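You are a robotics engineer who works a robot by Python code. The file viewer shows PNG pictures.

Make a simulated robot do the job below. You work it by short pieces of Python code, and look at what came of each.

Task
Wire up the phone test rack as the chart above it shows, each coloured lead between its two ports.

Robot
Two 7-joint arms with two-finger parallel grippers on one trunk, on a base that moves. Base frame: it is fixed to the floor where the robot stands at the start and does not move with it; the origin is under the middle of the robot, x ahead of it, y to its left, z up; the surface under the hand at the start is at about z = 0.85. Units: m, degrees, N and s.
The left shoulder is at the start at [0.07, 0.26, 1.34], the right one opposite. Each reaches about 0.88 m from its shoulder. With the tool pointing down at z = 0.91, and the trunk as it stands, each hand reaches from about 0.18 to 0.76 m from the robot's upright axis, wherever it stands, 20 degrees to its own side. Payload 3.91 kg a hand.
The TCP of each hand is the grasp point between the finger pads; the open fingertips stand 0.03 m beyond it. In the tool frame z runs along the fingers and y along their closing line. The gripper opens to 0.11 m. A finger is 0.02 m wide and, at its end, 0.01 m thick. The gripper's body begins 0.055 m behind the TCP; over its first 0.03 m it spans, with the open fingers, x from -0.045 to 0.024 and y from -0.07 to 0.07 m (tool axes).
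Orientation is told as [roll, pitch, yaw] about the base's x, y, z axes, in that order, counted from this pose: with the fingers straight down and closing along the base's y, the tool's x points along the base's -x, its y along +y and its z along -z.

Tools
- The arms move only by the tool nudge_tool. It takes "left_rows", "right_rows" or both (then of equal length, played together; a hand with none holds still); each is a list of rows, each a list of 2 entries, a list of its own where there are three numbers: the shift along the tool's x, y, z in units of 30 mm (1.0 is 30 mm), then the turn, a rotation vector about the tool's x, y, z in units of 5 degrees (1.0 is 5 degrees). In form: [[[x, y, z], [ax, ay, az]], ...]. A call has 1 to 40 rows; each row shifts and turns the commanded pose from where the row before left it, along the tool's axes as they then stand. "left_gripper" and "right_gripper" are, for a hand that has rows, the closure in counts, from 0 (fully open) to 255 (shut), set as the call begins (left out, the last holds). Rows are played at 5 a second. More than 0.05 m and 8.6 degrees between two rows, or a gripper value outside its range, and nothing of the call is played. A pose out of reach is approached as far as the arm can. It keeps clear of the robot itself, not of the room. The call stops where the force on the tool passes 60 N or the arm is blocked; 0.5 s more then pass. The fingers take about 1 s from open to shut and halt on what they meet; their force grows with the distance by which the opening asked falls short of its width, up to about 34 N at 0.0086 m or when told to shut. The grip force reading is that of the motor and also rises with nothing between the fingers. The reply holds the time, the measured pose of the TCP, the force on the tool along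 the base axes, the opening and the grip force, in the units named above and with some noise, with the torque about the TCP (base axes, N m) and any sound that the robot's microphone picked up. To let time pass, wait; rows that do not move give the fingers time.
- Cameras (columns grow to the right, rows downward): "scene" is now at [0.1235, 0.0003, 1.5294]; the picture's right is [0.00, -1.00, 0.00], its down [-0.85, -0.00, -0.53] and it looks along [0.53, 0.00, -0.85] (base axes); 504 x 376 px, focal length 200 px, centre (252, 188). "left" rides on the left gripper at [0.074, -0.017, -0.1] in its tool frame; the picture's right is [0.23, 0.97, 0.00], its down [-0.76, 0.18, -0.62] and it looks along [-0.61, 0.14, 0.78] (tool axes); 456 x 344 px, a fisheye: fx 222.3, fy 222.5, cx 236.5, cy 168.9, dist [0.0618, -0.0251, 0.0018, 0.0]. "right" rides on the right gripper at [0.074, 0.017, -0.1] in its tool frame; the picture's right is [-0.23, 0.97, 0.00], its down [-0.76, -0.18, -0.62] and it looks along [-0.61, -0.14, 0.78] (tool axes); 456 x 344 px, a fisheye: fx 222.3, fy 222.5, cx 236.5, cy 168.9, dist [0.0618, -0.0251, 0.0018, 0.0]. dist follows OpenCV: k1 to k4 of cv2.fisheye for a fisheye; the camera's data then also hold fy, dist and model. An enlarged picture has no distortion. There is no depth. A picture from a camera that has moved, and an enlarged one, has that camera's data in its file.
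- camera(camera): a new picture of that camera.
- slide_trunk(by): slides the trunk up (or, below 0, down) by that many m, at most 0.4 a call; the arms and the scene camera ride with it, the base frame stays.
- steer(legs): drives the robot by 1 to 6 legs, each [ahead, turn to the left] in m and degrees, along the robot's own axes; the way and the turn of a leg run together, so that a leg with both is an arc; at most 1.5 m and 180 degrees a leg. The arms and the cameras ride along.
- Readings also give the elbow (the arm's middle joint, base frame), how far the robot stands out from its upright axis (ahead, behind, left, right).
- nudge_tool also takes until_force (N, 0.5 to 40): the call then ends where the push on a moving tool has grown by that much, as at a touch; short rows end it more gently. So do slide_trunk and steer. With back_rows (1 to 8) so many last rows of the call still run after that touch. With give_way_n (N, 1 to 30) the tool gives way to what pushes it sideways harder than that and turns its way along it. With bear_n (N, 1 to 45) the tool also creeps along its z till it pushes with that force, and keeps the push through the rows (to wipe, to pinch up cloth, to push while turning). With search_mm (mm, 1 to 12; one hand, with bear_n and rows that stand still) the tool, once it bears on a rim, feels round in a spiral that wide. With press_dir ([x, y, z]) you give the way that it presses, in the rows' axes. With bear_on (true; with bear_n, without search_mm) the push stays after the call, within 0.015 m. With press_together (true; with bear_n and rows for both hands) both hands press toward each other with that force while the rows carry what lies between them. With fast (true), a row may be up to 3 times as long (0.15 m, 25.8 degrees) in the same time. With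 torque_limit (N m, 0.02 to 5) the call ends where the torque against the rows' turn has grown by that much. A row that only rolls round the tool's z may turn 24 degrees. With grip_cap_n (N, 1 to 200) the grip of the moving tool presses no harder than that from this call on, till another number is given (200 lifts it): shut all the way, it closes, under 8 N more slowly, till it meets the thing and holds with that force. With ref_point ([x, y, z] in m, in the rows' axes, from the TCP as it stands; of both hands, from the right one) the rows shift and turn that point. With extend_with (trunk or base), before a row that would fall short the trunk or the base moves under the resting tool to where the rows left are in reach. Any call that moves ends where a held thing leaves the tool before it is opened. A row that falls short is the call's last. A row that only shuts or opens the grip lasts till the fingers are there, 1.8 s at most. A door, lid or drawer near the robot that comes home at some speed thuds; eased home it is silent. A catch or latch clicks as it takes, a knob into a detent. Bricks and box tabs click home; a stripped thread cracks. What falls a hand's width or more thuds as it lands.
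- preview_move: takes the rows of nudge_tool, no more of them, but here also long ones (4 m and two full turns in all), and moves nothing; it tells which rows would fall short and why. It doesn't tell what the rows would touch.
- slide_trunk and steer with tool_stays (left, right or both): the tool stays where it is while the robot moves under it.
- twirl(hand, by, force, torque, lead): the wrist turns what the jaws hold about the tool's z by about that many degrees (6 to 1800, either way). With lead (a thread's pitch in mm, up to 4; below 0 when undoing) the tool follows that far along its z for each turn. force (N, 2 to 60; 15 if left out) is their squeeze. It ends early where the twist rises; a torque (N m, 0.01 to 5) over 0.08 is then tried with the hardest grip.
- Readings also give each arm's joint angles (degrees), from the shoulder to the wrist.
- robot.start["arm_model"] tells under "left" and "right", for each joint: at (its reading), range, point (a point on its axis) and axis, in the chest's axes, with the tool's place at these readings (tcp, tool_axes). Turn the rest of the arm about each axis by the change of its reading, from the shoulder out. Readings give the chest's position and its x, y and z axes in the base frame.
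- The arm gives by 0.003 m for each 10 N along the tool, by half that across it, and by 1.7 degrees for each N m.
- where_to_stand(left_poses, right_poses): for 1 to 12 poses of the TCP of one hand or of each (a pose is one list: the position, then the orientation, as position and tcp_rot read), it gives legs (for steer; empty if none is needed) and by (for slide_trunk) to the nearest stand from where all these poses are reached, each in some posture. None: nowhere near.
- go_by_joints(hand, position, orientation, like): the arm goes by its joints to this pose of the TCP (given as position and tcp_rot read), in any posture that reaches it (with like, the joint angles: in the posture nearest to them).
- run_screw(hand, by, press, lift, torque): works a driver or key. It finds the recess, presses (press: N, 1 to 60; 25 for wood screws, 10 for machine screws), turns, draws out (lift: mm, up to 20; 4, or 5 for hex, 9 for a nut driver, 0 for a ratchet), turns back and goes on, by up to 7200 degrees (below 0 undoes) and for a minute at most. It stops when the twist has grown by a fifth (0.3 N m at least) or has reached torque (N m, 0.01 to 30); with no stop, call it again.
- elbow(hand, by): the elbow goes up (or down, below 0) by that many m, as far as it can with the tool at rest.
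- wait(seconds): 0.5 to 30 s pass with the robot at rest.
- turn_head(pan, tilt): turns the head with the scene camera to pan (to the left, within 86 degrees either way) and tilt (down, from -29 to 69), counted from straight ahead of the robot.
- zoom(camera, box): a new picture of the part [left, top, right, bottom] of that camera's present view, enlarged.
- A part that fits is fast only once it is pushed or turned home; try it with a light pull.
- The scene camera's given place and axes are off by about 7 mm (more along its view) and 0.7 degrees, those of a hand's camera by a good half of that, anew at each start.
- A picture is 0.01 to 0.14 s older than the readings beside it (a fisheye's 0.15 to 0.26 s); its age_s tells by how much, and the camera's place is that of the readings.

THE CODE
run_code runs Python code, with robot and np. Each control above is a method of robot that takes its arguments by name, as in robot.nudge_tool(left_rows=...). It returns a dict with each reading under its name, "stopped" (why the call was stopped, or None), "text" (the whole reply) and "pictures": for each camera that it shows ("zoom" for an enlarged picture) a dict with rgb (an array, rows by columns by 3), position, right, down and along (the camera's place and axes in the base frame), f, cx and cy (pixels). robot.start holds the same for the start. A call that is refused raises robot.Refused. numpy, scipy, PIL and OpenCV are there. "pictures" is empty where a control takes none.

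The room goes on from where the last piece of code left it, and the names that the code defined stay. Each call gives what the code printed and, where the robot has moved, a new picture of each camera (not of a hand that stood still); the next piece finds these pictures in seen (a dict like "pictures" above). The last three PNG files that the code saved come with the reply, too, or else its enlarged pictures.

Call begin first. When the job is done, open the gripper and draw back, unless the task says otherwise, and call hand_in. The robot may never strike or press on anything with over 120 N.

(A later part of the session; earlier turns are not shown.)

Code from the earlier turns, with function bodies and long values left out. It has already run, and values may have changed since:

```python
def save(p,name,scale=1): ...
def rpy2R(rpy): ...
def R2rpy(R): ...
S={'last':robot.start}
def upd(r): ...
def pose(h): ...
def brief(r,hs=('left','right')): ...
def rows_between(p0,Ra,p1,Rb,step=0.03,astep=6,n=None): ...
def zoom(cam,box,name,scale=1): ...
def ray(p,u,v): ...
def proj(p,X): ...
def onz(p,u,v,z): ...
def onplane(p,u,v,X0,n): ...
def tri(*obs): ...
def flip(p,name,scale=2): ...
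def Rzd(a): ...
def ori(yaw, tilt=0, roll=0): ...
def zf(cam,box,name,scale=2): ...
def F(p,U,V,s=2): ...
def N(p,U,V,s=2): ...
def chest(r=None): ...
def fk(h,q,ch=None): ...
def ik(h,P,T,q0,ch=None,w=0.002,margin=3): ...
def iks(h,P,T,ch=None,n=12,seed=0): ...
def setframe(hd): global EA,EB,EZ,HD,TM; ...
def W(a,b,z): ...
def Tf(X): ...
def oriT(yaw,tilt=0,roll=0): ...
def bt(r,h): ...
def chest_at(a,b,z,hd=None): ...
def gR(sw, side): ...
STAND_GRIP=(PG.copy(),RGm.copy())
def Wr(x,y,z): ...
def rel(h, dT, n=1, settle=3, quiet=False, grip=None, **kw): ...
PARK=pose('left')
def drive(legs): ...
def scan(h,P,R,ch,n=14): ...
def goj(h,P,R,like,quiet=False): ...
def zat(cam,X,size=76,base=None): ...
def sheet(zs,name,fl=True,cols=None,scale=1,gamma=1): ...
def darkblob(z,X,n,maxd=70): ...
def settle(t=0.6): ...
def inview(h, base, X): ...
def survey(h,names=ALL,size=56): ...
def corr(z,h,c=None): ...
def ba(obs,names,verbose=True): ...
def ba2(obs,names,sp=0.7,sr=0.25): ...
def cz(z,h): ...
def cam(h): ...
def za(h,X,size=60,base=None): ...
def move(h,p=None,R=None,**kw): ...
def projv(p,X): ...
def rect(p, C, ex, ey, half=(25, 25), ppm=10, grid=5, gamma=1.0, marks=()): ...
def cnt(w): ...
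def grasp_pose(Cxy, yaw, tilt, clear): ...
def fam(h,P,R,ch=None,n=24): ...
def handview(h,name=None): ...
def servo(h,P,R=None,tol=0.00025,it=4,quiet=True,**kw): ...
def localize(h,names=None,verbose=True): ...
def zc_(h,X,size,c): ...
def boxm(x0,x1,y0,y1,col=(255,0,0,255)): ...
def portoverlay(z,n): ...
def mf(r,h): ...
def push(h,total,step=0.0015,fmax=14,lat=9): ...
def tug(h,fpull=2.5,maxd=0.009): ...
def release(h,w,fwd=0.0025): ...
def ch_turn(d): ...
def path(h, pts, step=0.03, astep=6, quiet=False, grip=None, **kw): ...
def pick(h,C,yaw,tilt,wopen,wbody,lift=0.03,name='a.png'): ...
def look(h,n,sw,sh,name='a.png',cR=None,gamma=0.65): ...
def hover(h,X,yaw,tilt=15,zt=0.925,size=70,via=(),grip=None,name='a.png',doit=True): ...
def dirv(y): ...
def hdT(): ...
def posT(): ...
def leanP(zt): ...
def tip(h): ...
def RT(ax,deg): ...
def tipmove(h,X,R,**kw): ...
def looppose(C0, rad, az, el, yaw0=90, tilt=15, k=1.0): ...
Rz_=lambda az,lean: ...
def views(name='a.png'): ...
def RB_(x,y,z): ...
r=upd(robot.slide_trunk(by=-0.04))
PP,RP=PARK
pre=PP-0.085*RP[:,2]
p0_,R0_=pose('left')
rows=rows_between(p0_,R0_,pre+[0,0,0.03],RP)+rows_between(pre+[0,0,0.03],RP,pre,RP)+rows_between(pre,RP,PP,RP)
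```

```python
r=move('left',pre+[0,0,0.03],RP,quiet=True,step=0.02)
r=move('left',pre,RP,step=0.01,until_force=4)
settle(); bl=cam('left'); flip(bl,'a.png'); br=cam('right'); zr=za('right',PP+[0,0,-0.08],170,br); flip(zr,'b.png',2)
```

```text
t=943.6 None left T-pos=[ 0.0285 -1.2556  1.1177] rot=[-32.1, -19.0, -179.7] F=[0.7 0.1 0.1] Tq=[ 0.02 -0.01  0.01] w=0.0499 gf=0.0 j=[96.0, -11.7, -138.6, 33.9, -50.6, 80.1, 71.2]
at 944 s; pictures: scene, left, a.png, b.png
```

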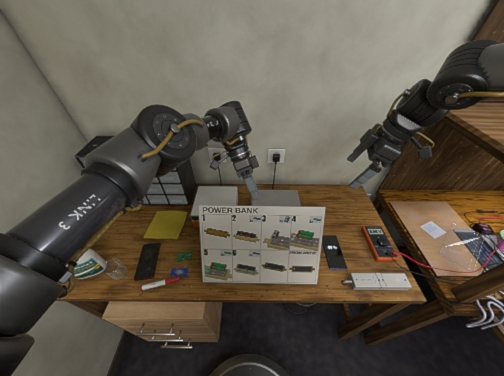

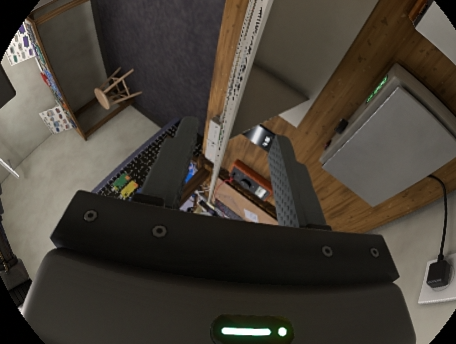

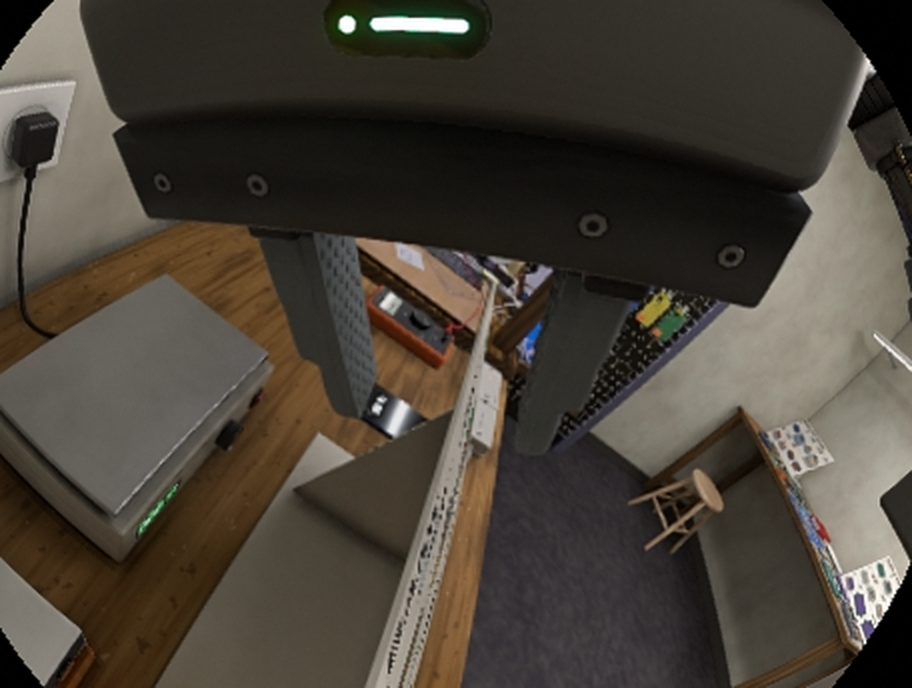

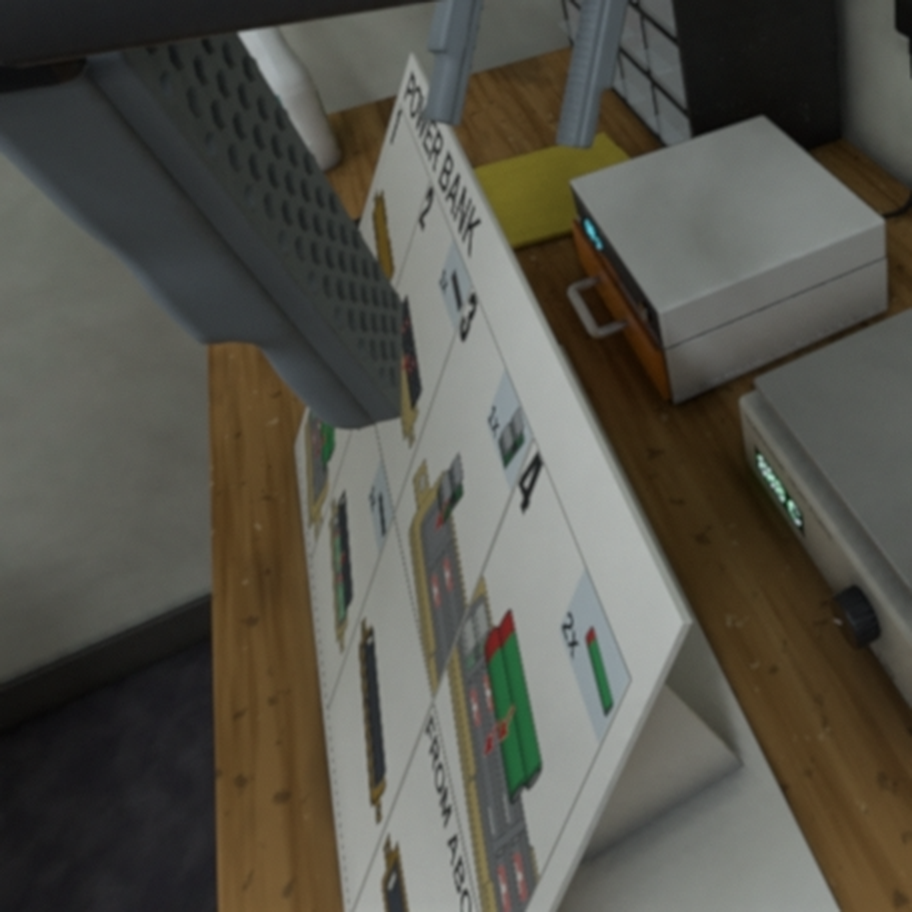

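```python
r=move('left',PP,RP,step=0.005,until_force=3)
r=rel('left',[0,0,0],grip=cnt(0.016),settle=5)
z1=handview('left'); bl=cam('left'); br=cam('right'); zr=za('right',PP,70,br)
sheet([z1,zr],'a.png',scale=1.3); print(mf(S['last'],'left'))
```

```text
t=948.2 None left T-pos=[ 0.0005 -1.2169  1.0508] rot=[-32.0, -18.9, 179.6] F=[-0.2 -0.2 -0.3] Tq=[ 0.03 -0.   -0.01] w=0.0499 gf=0.1 j=[89.9, -11.0, -127.7, 39.5, -55.8, 64.5, 69.0]
t=950.0 None left T-pos=[ 0.0005 -1.2173  1.0504] rot=[-32.1, -18.7, 179.7] F=[ 0.  -0.2  0.5] Tq=[0.04 0.01 0.03] w=0.0154 gf=0.1 j=[89.9, -11.3, -128.3, 39.0, -55.6, 64.9, 69.2]
[-0.1609 -0.1727  0.01  ]
at 951 s; pictures: scene, left, a.png
```

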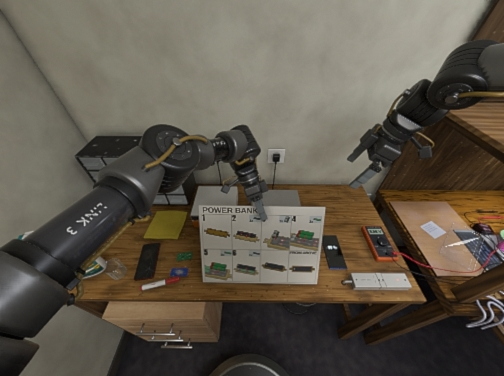

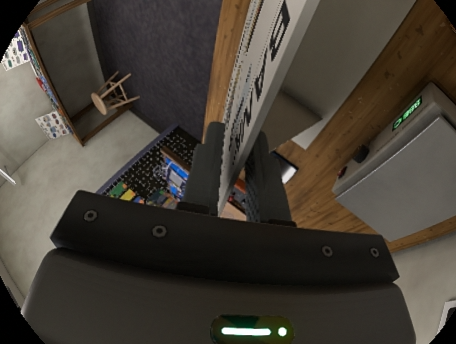

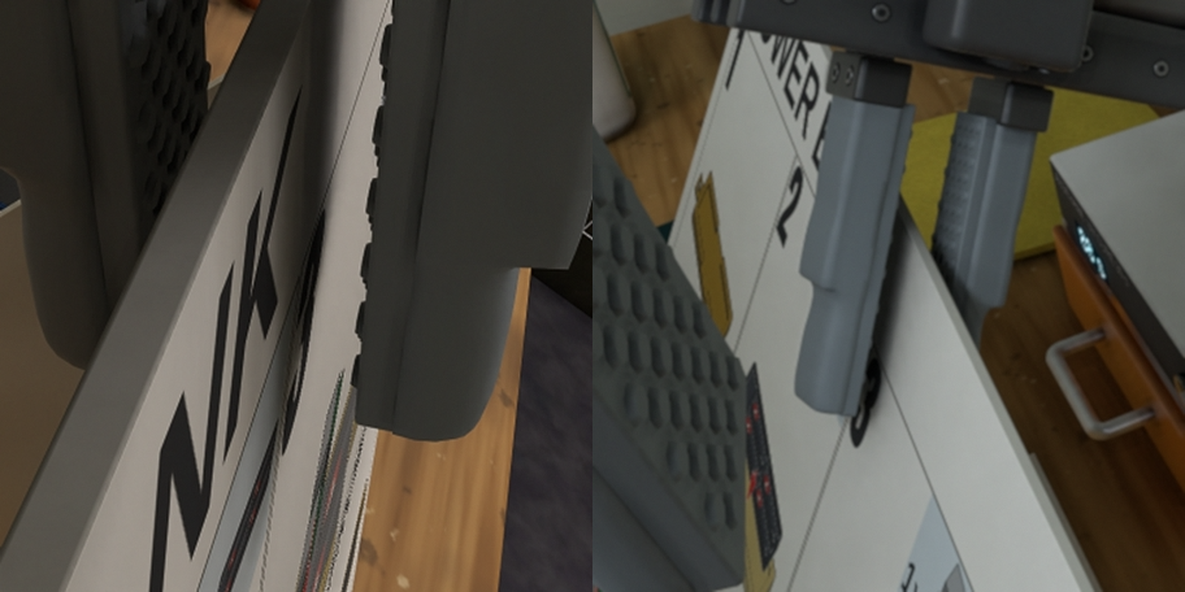

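```python
r=rel('left',[0,0,0],grip=cnt(0.009),settle=4,quiet=True)
r=rel('left',[0,0,0],grip=255,settle=7); GP2=pose('left'); print(mf(r,'left'))
r=rel('left',[0,0,0.02],n=8,settle=4,until_force=8); r=settle(1.0); print(mf(r,'left'),r['left_torque'])
br=cam('right'); zr=za('right',PP+[0,0,-0.15],170,br); flip(zr,'a.png',1.5)
```

```text
t=954.0 None left T-pos=[-0.001  -1.217   1.0508] rot=[-32.0, -18.6, 179.7] F=[1.3 0.7 0.7] Tq=[-0.06  0.01  0.01] w=0.0031 gf=34.7 j=[89.9, -11.2, -128.0, 39.3, -55.8, 64.6, 69.2]
[0.4341 0.7226 0.58  ]
t=956.6 None left T-pos=[-0.0011 -1.2158  1.0705] rot=[-31.8, -18.7, 179.8] F=[ 0.4 -0.1 -1.9] Tq=[-0.14 -0.01  0.01] w=0.0031 gf=34.3 j=[92.1, -10.2, -125.7, 41.8, -57.8, 63.6, 69.1]
[ 0.1377 -0.2997 -3.07  ] [-0.15, 0.02, 0.0]
at 958 s; pictures: scene, left, a.png
```

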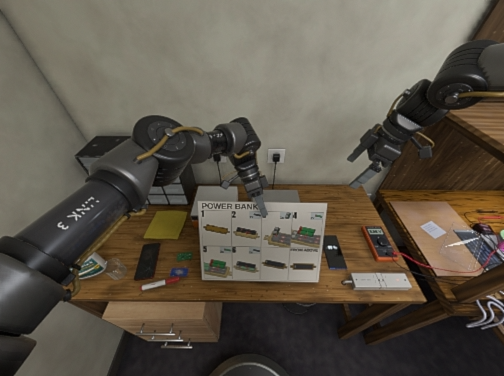

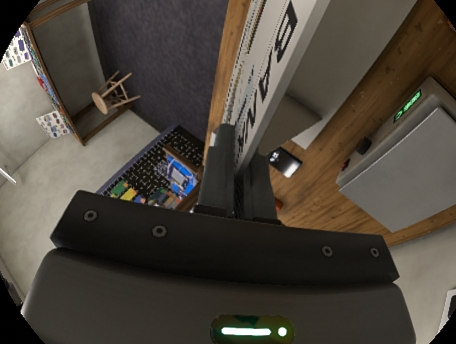

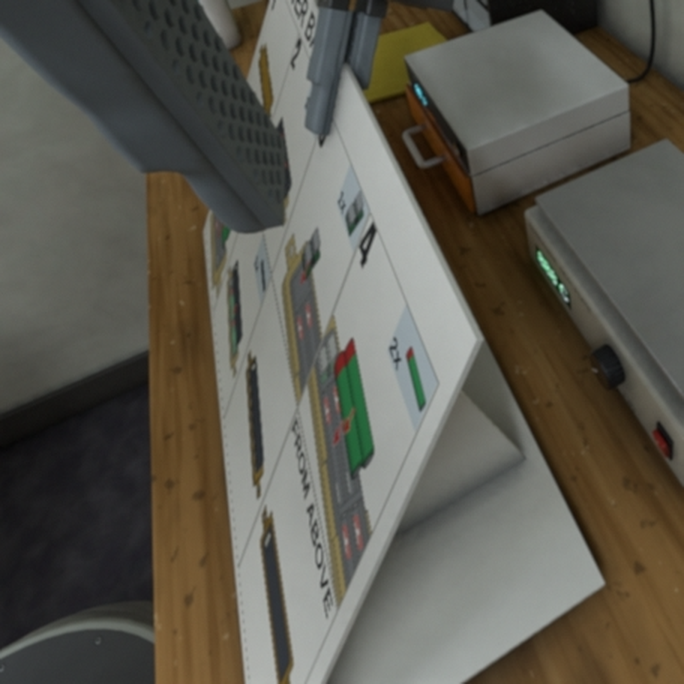

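```python
r=rel('left',[0,0,0.07],n=7,settle=0,quiet=True)
r=move('left',RB_(0.48,0.06,1.22),pose('left')[1],step=0.015)
print(r['stands out'])
r=drive([[-0.22,0]]); print(posT(),hdT())
r=drive([[0,-65-hdT()]]); print(posT(),hdT())
```

```text
t=962.2 None left T-pos=[ 0.0869 -1.1377  1.2214] rot=[-31.8, -18.7, 179.8] F=[ 0.6 -0.1 -2.3] Tq=[-0.12 -0.01 -0.04] w=0.0031 gf=33.8 j=[105.2, 17.4, -100.1, 87.4, -69.2, 48.7, 84.0]
[0.651, 0.284, 0.415, 0.555]
drive None [-0.0395, -0.4369, -101.4] [ 0.0434 -0.4357  1.3654]
[ 0.0418 -0.4367] -90.76
drive None [-0.0404, -0.4364, -75.7] [ 0.0431 -0.4387  1.3647]
[ 0.0409 -0.4364] -65.06
at 967 s; pictures: scene, right, left
```

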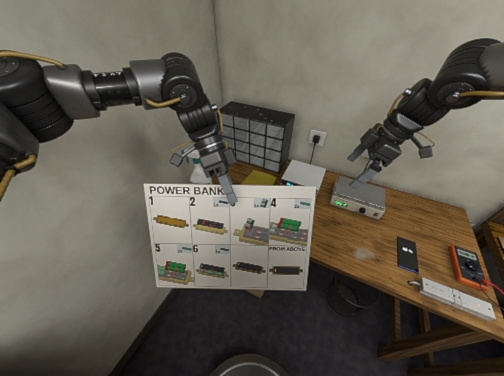

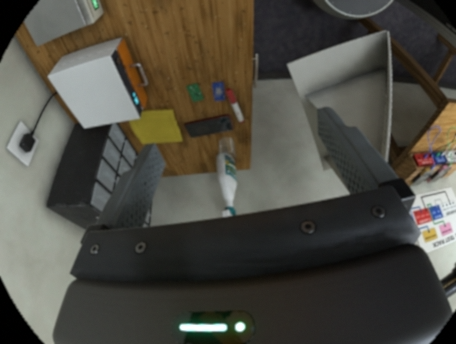

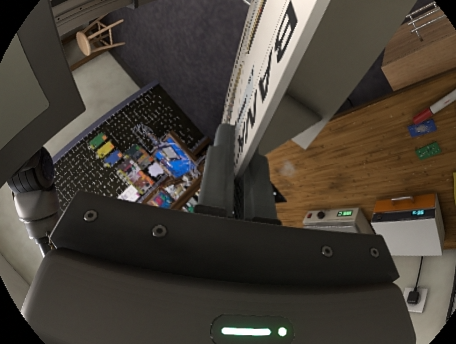

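```python
r=drive([[-0.47,0]]); print(posT(),hdT())
r=drive([[0,-hdT()]]); print(posT(),hdT()); bt(r,'left')
```

```text
drive None [-0.1523, 0.0105, -76.0] [-0.1521 -0.0192  1.3645]
[-0.1516 -0.0178] -65.36
drive None [-0.1534, 0.0117, -10.2] [-0.1532 -0.0153  1.3657]
[-0.1529 -0.0168] 0.4400000000000013
t=973.4 None left T-pos=[0.3279 0.0447 1.2214] rot=[-31.9, -18.7, -89.0] F=[ 1.1  0.4 -3.1] Tq=[-0.   -0.14  0.02] w=0.0031 gf=33.9 j=[105.2, 17.3, -100.1, 87.2, -69.4, 48.7, 83.8]
at 973 s; pictures: scene, right, left
```

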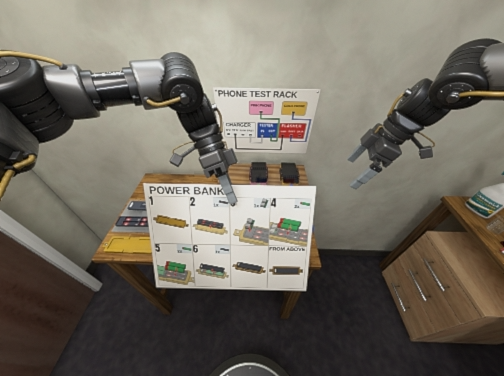

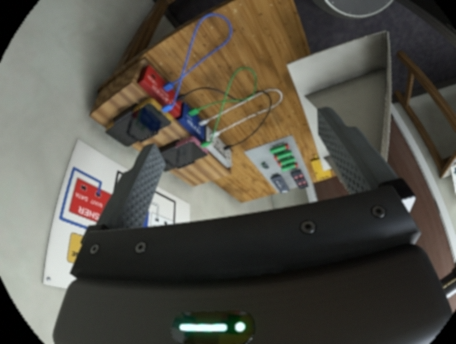

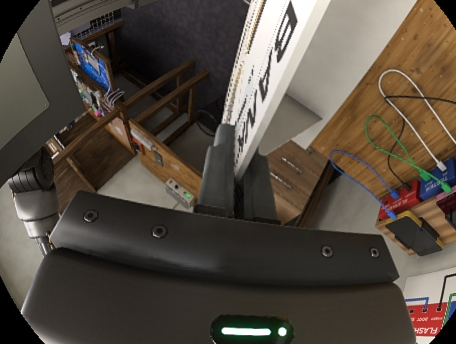

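```python
r=drive([[0.09,0]]); print(posT(),hdT())
RS_=STAND_GRIP[1]
r=move('left',W(0.335,-0.034,1.16),RS_,step=0.015)
r=path('right',[(W(0.50,-0.37,1.15),90,35),(W(0.48,-0.35,0.97),90,50)],grip=0)
settle(); br=cam('right'); flip(br,'a.png'); zr=za('right',W(0.42,-0.1,0.88),130,br); flip(zr,'b.png',2)
```

```text
drive None [-0.0655, -0.0068, -10.1] [-0.0539 -0.0174  1.3653]
[-0.0631 -0.0188] 0.5400000000000009
t=977.6 None left T-pos=[ 0.3267 -0.0346  1.1635] rot=[-31.8, -19.1, -90.2] F=[-0.4  0.4 -2.8] Tq=[-0.04 -0.15  0.04] w=0.0031 gf=34.4 j=[94.0, 12.7, -91.8, 103.3, -62.7, 31.1, 103.1]
   !! SHORT by 0.009 [] 
t=980.4 None right T-pos=[ 0.4801 -0.3501  0.9701] rot=[-0.3, -50.0, 79.7] F=[-0.3 -0.1 -0.7] Tq=[ 0.03  0.01 -0.01] w=0.1102 gf=0.1 j=[78.1, 51.6, -116.6, 73.2, -25.7, 46.4, 37.2]
at 981 s; pictures: scene, right, left, a.png, b.png
```

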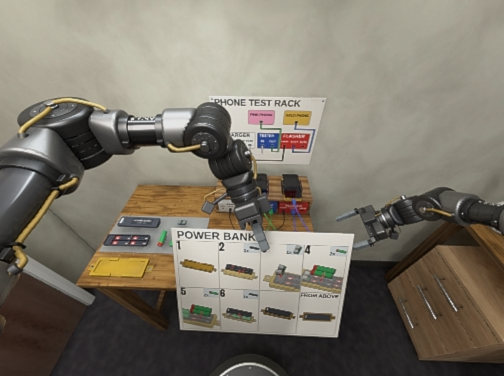

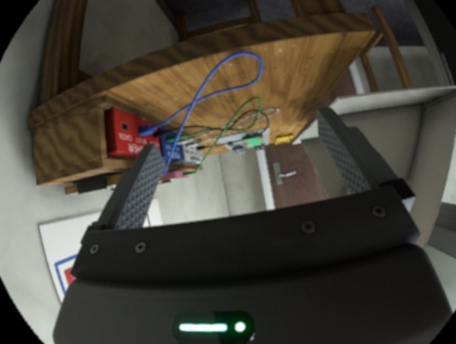

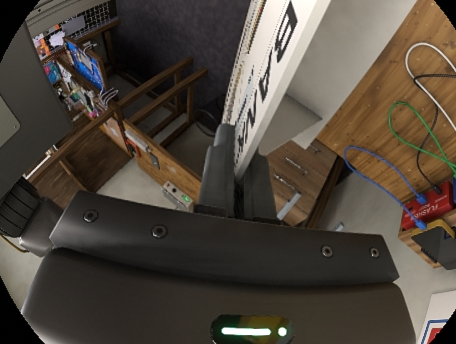

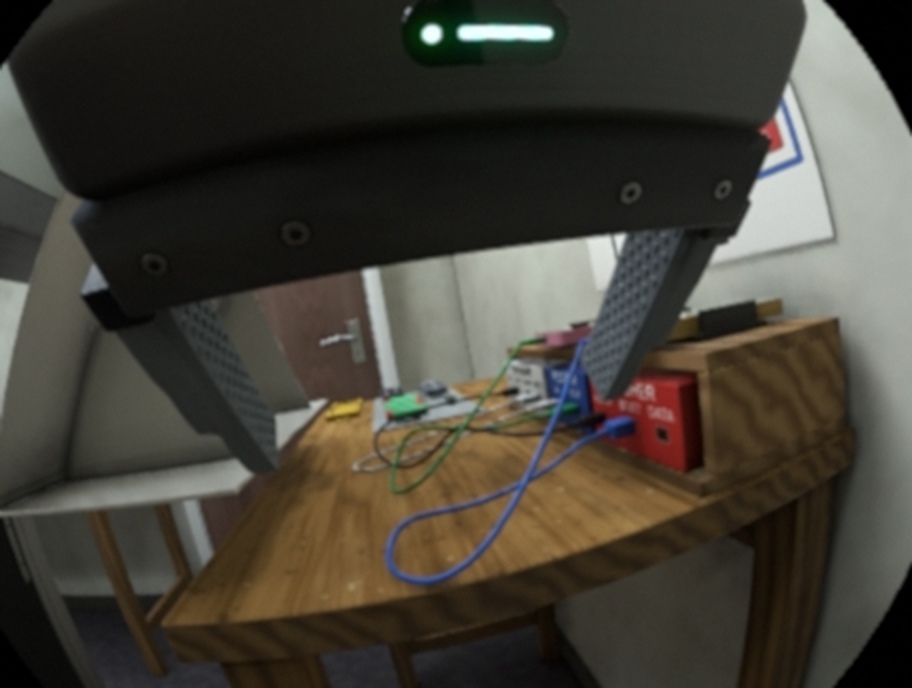

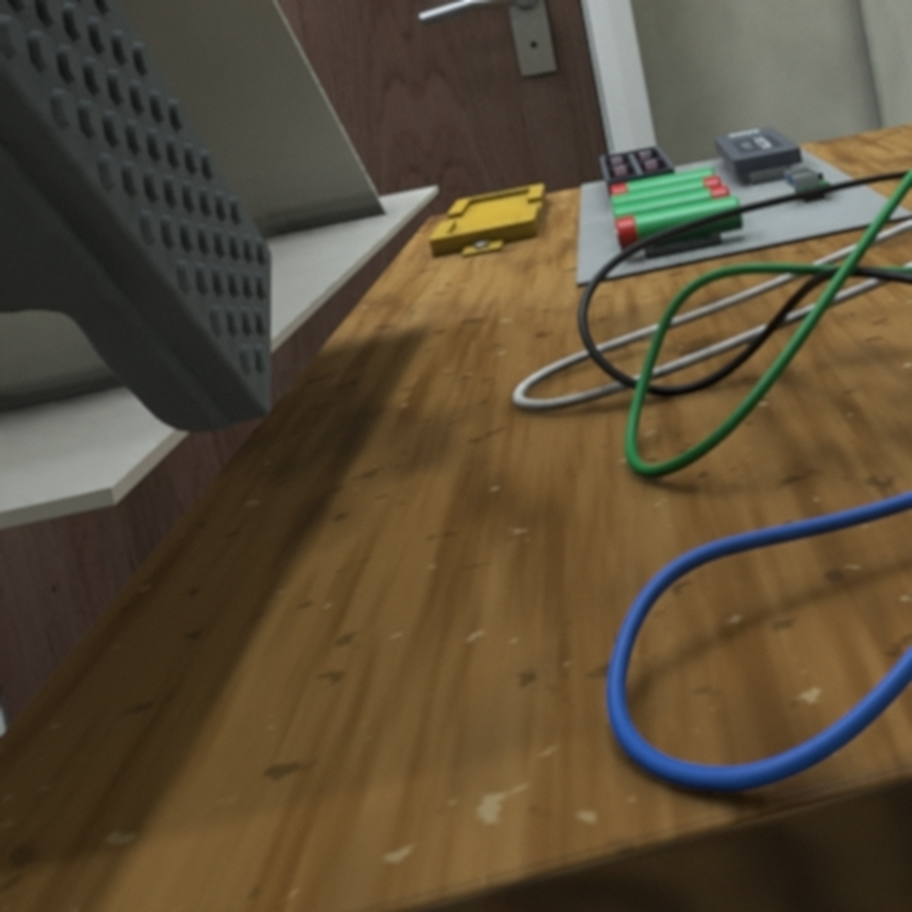

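```python
settle(); 
r=move('left',W(0.338,-0.034,1.112),RS_,step=0.008,until_force=2.5)
r=settle(); print(mf(r,'left'))
for i in range(12):
    r=rel('left',[0,0,-0.001],settle=4,quiet=True); f=mf(r,'left'); print(Tf(pose('left')[0]),np.round(f,1),np.round(Tf(r['left_torque']),2))
    if f[2]>-1.8: break
br=cam('right'); zr=za('right',W(0.41,-0.1,0.86),110,br); flip(zr,'b.png',2)
```

```text
t=984.6 None left T-pos=[ 0.3382 -0.0347  1.1117] rot=[-32.1, -18.5, -90.2] F=[-0.5  0.8 -2.1] Tq=[-0.01 -0.13  0.  ] w=0.0031 gf=34.6 j=[90.6, 11.3, -97.1, 98.4, -60.7, 29.2, 97.4]
[-0.0854  0.0755 -2.91  ]
[ 0.3381 -0.0348  1.1117] [-0.4 -0.2 -2.7] [ 0.03 -0.18 -0.01]
[ 0.3378 -0.0333  1.1108] [-0.1  0.  -2.9] [-0.06 -0.13 -0.03]
[ 0.338  -0.0329  1.1085] [ 0.1  0.3 -2.9] [ 0.01 -0.14 -0.01]
[ 0.3375 -0.0323  1.1074] [-0.1 -0.2 -2.8] [ 0.   -0.12  0.  ]
[ 0.3377 -0.0327  1.1065] [ 0.1 -0.4 -2.9] [ 0.02 -0.18  0.  ]
[ 0.3383 -0.0334  1.1052] [ 0.1 -0.1 -2.8] [ 0.01 -0.17  0.  ]
[ 0.3383 -0.0328  1.1048] [-0.3  0.1 -2.8] [-0.01 -0.17  0.01]
[ 0.3381 -0.0325  1.1032] [ 0.3  0.2 -2.5] [-0.02 -0.17  0.  ]
[ 0.3378 -0.0344  1.1048] [-0.  -0.1 -3.2] [-0.01 -0.18  0.01]
[ 0.3385 -0.034   1.102 ] [ 0.1  0.2 -2.7] [ 0.01 -0.15 -0.03]
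[ 0.3388 -0.0342  1.1015] [ 0.3  0.2 -1.1] [ 0.   -0.18 -0.04]
at 997 s; pictures: scene, left, b.png
```

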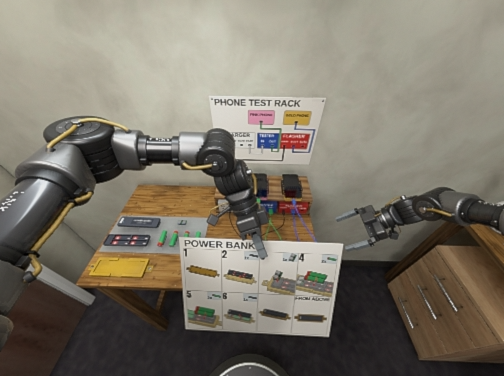

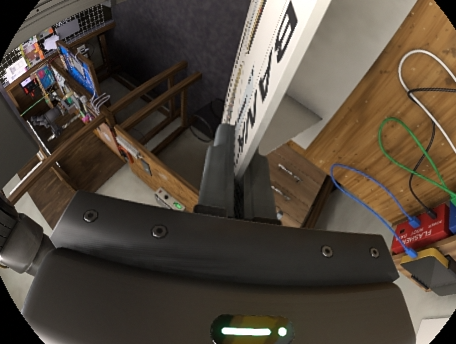

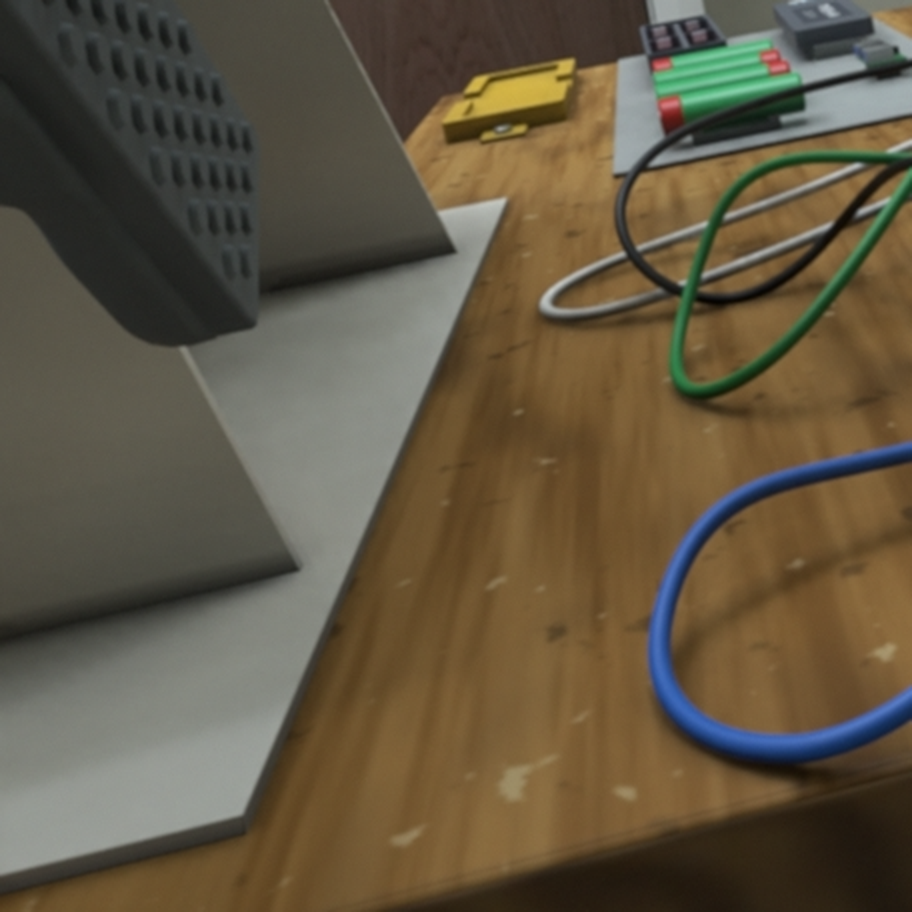

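```python
r=rel('right',[0.015,0,0],n=2,quiet=True)
zs=[]
for d in (0.025,0.012,0.012,0.012):
    r=rel('left',[d,0,0],n=int(d/0.002),settle=3,quiet=True,until_force=3); print(r['stopped'],Tf(pose('left')[0]),np.round(mf(r,'left'),1))
    br=cam('right'); zs.append(za('right',W(0.46,-0.06,0.87),76,br))
    if r['stopped']: break
sheet(zs,'a.png',cols=2,scale=1.2)
```

```text
None [ 0.3639 -0.0358  1.1   ] [ 0.3  0.3 -2.6]
stopped in row 3 (left hand): the force on the tool changed by as much as was asked; the commanded pose now lies on the row's line, as far along as the tool got [ 0.3653 -0.0341  1.1011] [ 0.5 -0.2 -0.1]
at 1003 s; pictures: scene, right, left, a.png
```

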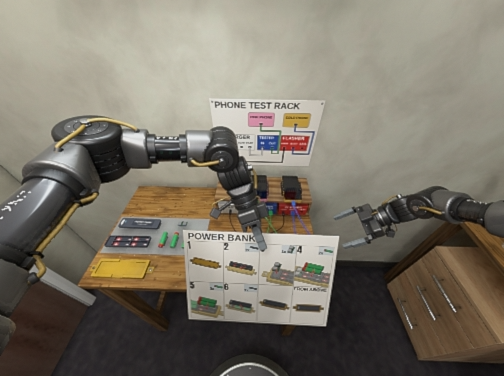

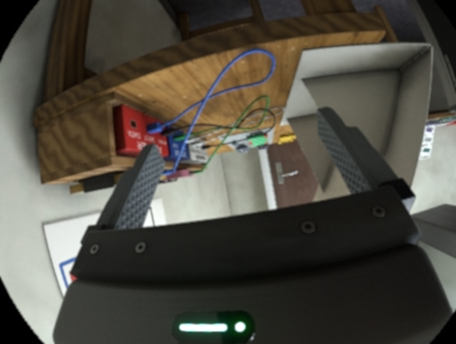

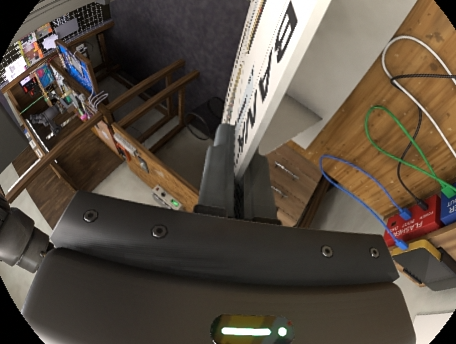

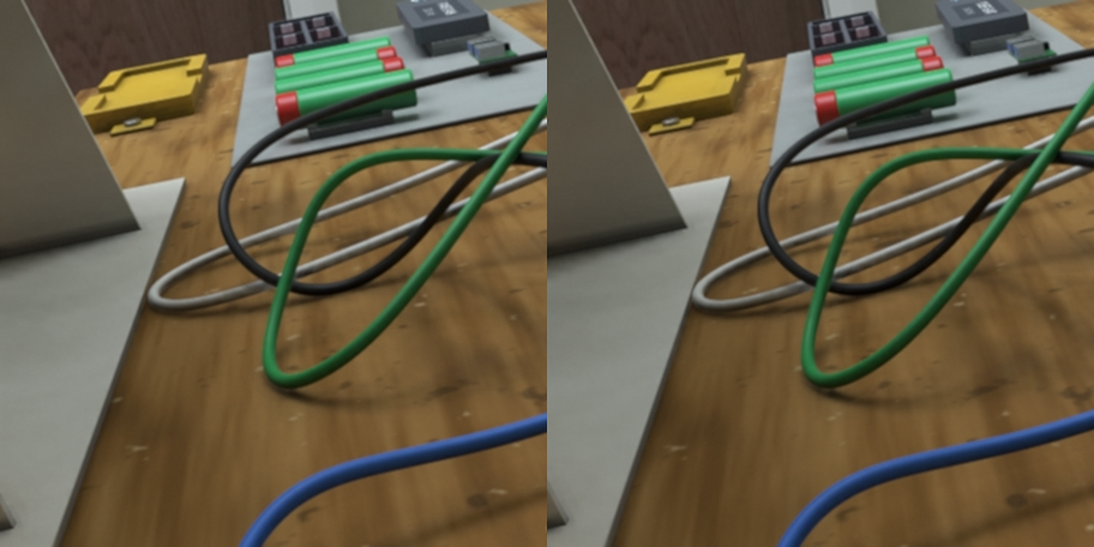

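```python
zs=[]
for d in (0.008,0.008,0.008,0.008):
    r=rel('left',[d,0,0],n=4,settle=3,quiet=True,until_force=7); print(r['stopped'],Tf(pose('left')[0]),np.round(mf(r,'left'),1),np.round(Tf(r['left_torque']),2))
    br=cam('right'); zs.append(za('right',W(0.46,-0.06,0.87),76,br))
    if r['stopped']: break
sheet(zs,'a.png',cols=2,scale=1.2)
```

```text
None [ 0.3739 -0.0328  1.1021] [-0.6 -0.2 -2.3] [-0.02 -0.11 -0.02]
None [ 0.3802 -0.0327  1.1012] [-1.   0.4 -0.3] [-0.03 -0.01 -0.1 ]
None [ 0.3893 -0.0332  1.1015] [-0.2  0.  -2.8] [ 0.02 -0.11  0.02]
None [ 0.3961 -0.0344  1.1016] [-1.   0.3  0.1] [-0.03  0.03 -0.01]
at 1009 s; pictures: scene, left, a.png
```

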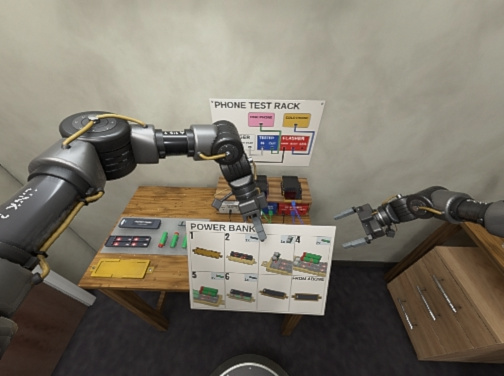

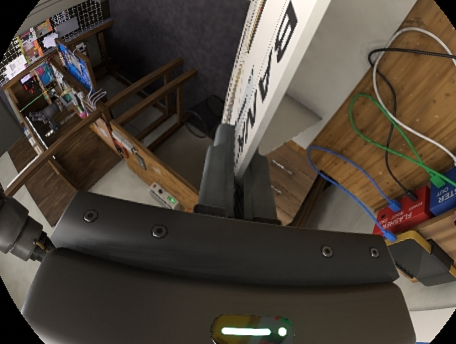

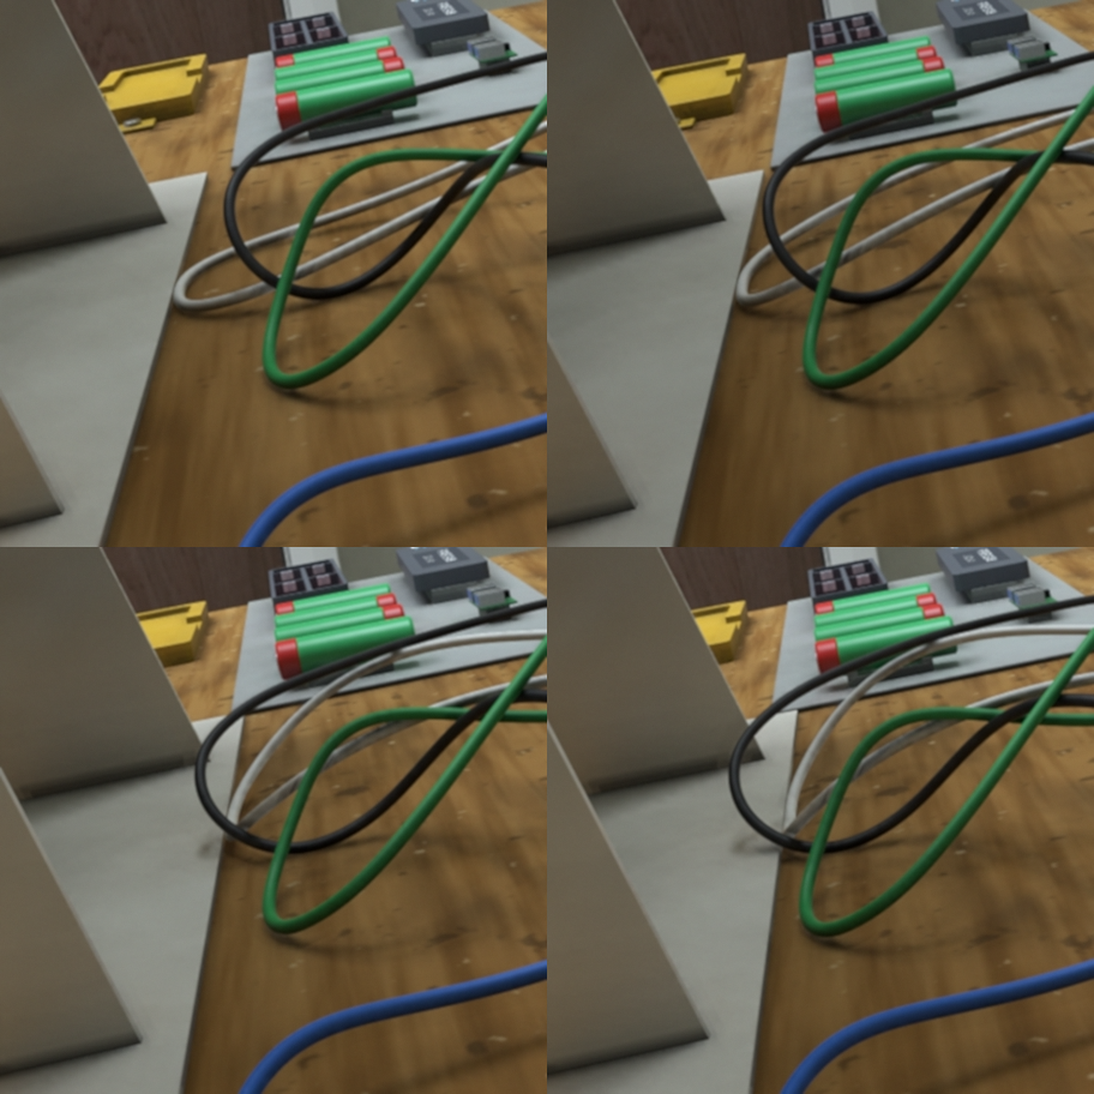

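```python
r=rel('right',[0.015,0,0],n=2,quiet=True)
zs=[]
for d in (0.008,0.008,0.008,0.008):
    r=rel('left',[d,0,0],n=4,settle=3,quiet=True,until_force=7); print(r['stopped'],Tf(pose('left')[0]),np.round(mf(r,'left'),1),np.round(Tf(r['left_torque']),2))
    br=cam('right'); zs.append(za('right',W(0.485,-0.13,0.87),120,br))
    if r['stopped']: break
sheet(zs,'a.png',cols=2,scale=1.2)
```

```text
None [ 0.4036 -0.0332  1.1011] [-1.8  0.8  0.7] [-0.06  0.12 -0.04]
None [ 0.4127 -0.0323  1.1016] [-0.7  0.  -2.4] [-0.03 -0.08  0.01]
None [ 0.4211 -0.0332  1.1014] [-0.1 -0.2 -2.9] [-0.02 -0.09  0.02]
None [ 0.428  -0.0319  1.1022] [-1.1  0.3 -0.8] [-0.03 -0.01 -0.04]
at 1017 s; pictures: scene, right, left, a.png
```

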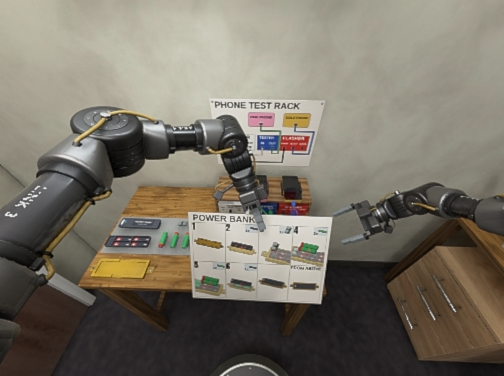

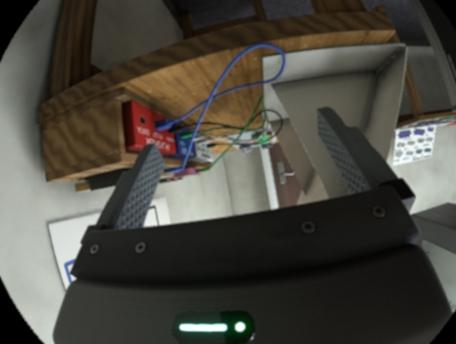

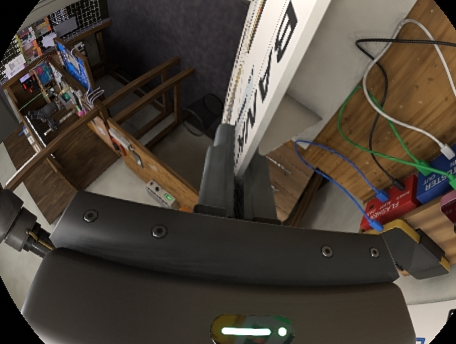

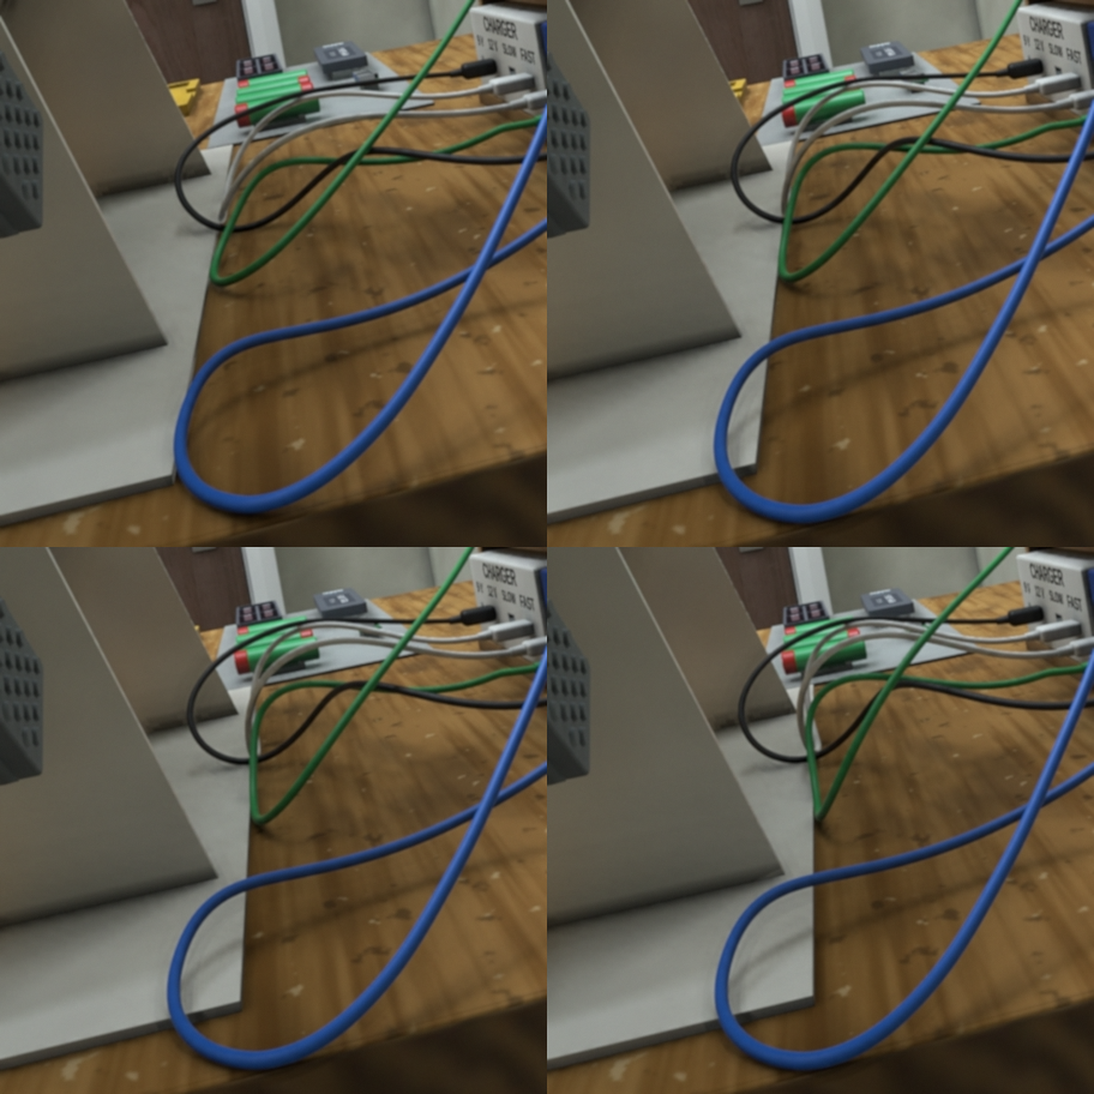

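```python
r=rel('left',[-0.0007,0,-0.0003],settle=4); print(mf(r,'left'))
HOLD1=pose('left')
r=rel('left',[0,0,0],grip=cnt(0.012),settle=6,quiet=True)
br=cam('right'); zr1=za('right',W(0.485,-0.13,0.87),120,br)
r=rel('left',[0,0,0],grip=cnt(0.045),settle=4,quiet=True)
p,R=pose('left'); r=move('left',p-0.085*R[:,2],R,step=0.01,until_force=4)
br=cam('right'); zr2=za('right',W(0.485,-0.13,0.87),120,br)
sheet([zr1,zr2],'a.png')
```

```text
t=1017.7 None left T-pos=[ 0.428  -0.0319  1.1022] rot=[-32.1, -18.5, -90.1] F=[-1.8 -0.2 -0.2] Tq=[-0.08 -0.07 -0.06] w=0.0031 gf=34.2 j=[92.5, 3.7, -106.0, 71.8, -63.3, 42.2, 78.8]
[-1.0818  0.0715 -0.13  ]
t=1025.1 None left T-pos=[ 0.468  -0.0024  1.1699] rot=[-32.1, -18.5, -90.1] F=[0.7 0.2 0.5] Tq=[ 0.02 -0.03  0.01] w=0.0447 gf=0.1 j=[101.1, 2.8, -110.8, 63.8, -68.3, 54.9, 70.9]
at 1025 s; pictures: scene, left, a.png
```

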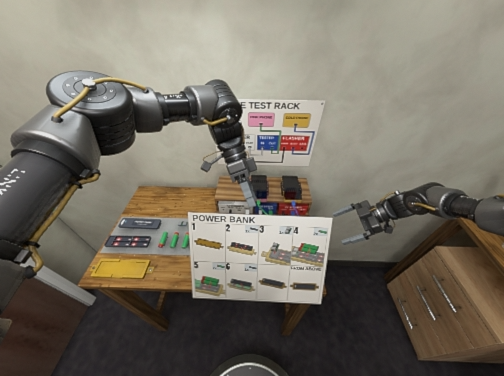

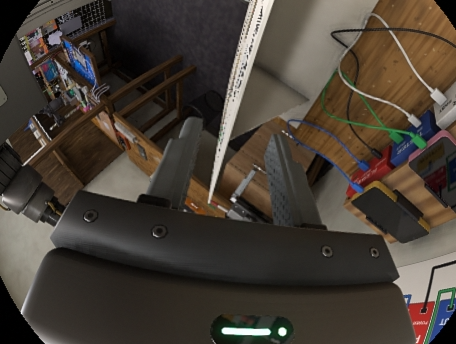

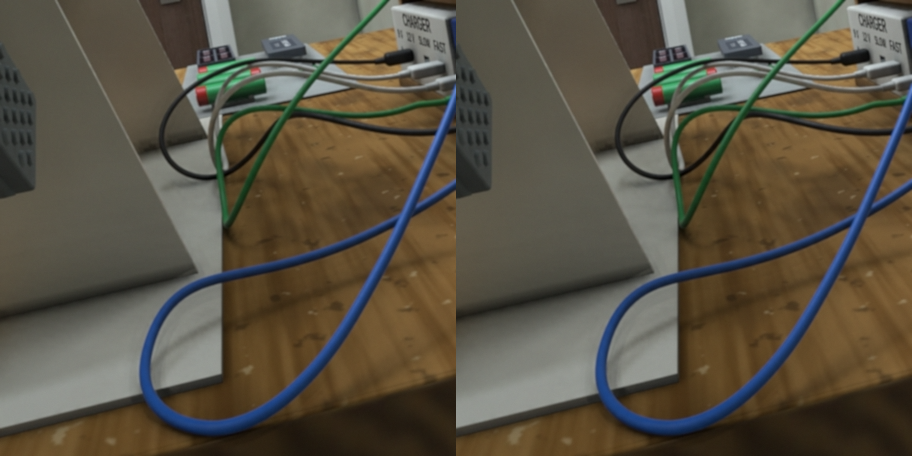

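```python
r=move('left',W(0.47,0.10,1.22),RS_,quiet=True)
r=rel('right',[-0.06,0,0],n=3,quiet=True)
r=drive([[0.085,0]]); settle(1.0); print(posT(),hdT())
r=path('left',[(W(0.57,0.16,1.20),-90,25),(W(0.575,0.15,1.10),-90,25)],grip=0)
settle()
XM=W(0.51,-0.03,0.885)
bl=cam('left'); zl=za('left',XM,130,bl); br=cam('right'); zr=za('right',XM,76,br)
flip(zl,'a.png',2); flip(zr,'b.png',2); bt(S['last'],'right')
```

```text
drive None [0.0193, -0.0188, -10.2] [ 0.0287 -0.016   1.3742]
[ 0.0211 -0.0148] 0.6400000000000006
t=1033.7 None left T-pos=[0.5751 0.1496 1.0993] rot=[0.0, -25.3, -100.6] F=[ 0.5 -0.7 -0.4] Tq=[ 0.04 -0.   -0.05] w=0.1098 gf=0.0 j=[96.0, 33.6, -108.4, 95.3, -52.0, 15.5, 64.5]
t=1034.3 None right T-pos=[ 0.5353 -0.3497  0.9717] rot=[-0.4, -49.9, 79.6] F=[-0.4  0.2 -0.6] Tq=[ 0.05 -0.    0.01] w=0.1102 gf=0.1 j=[75.4, 55.0, -114.6, 78.6, -25.9, 42.3, 35.6]
at 1034 s; pictures: scene, right, left, a.png, b.png
```

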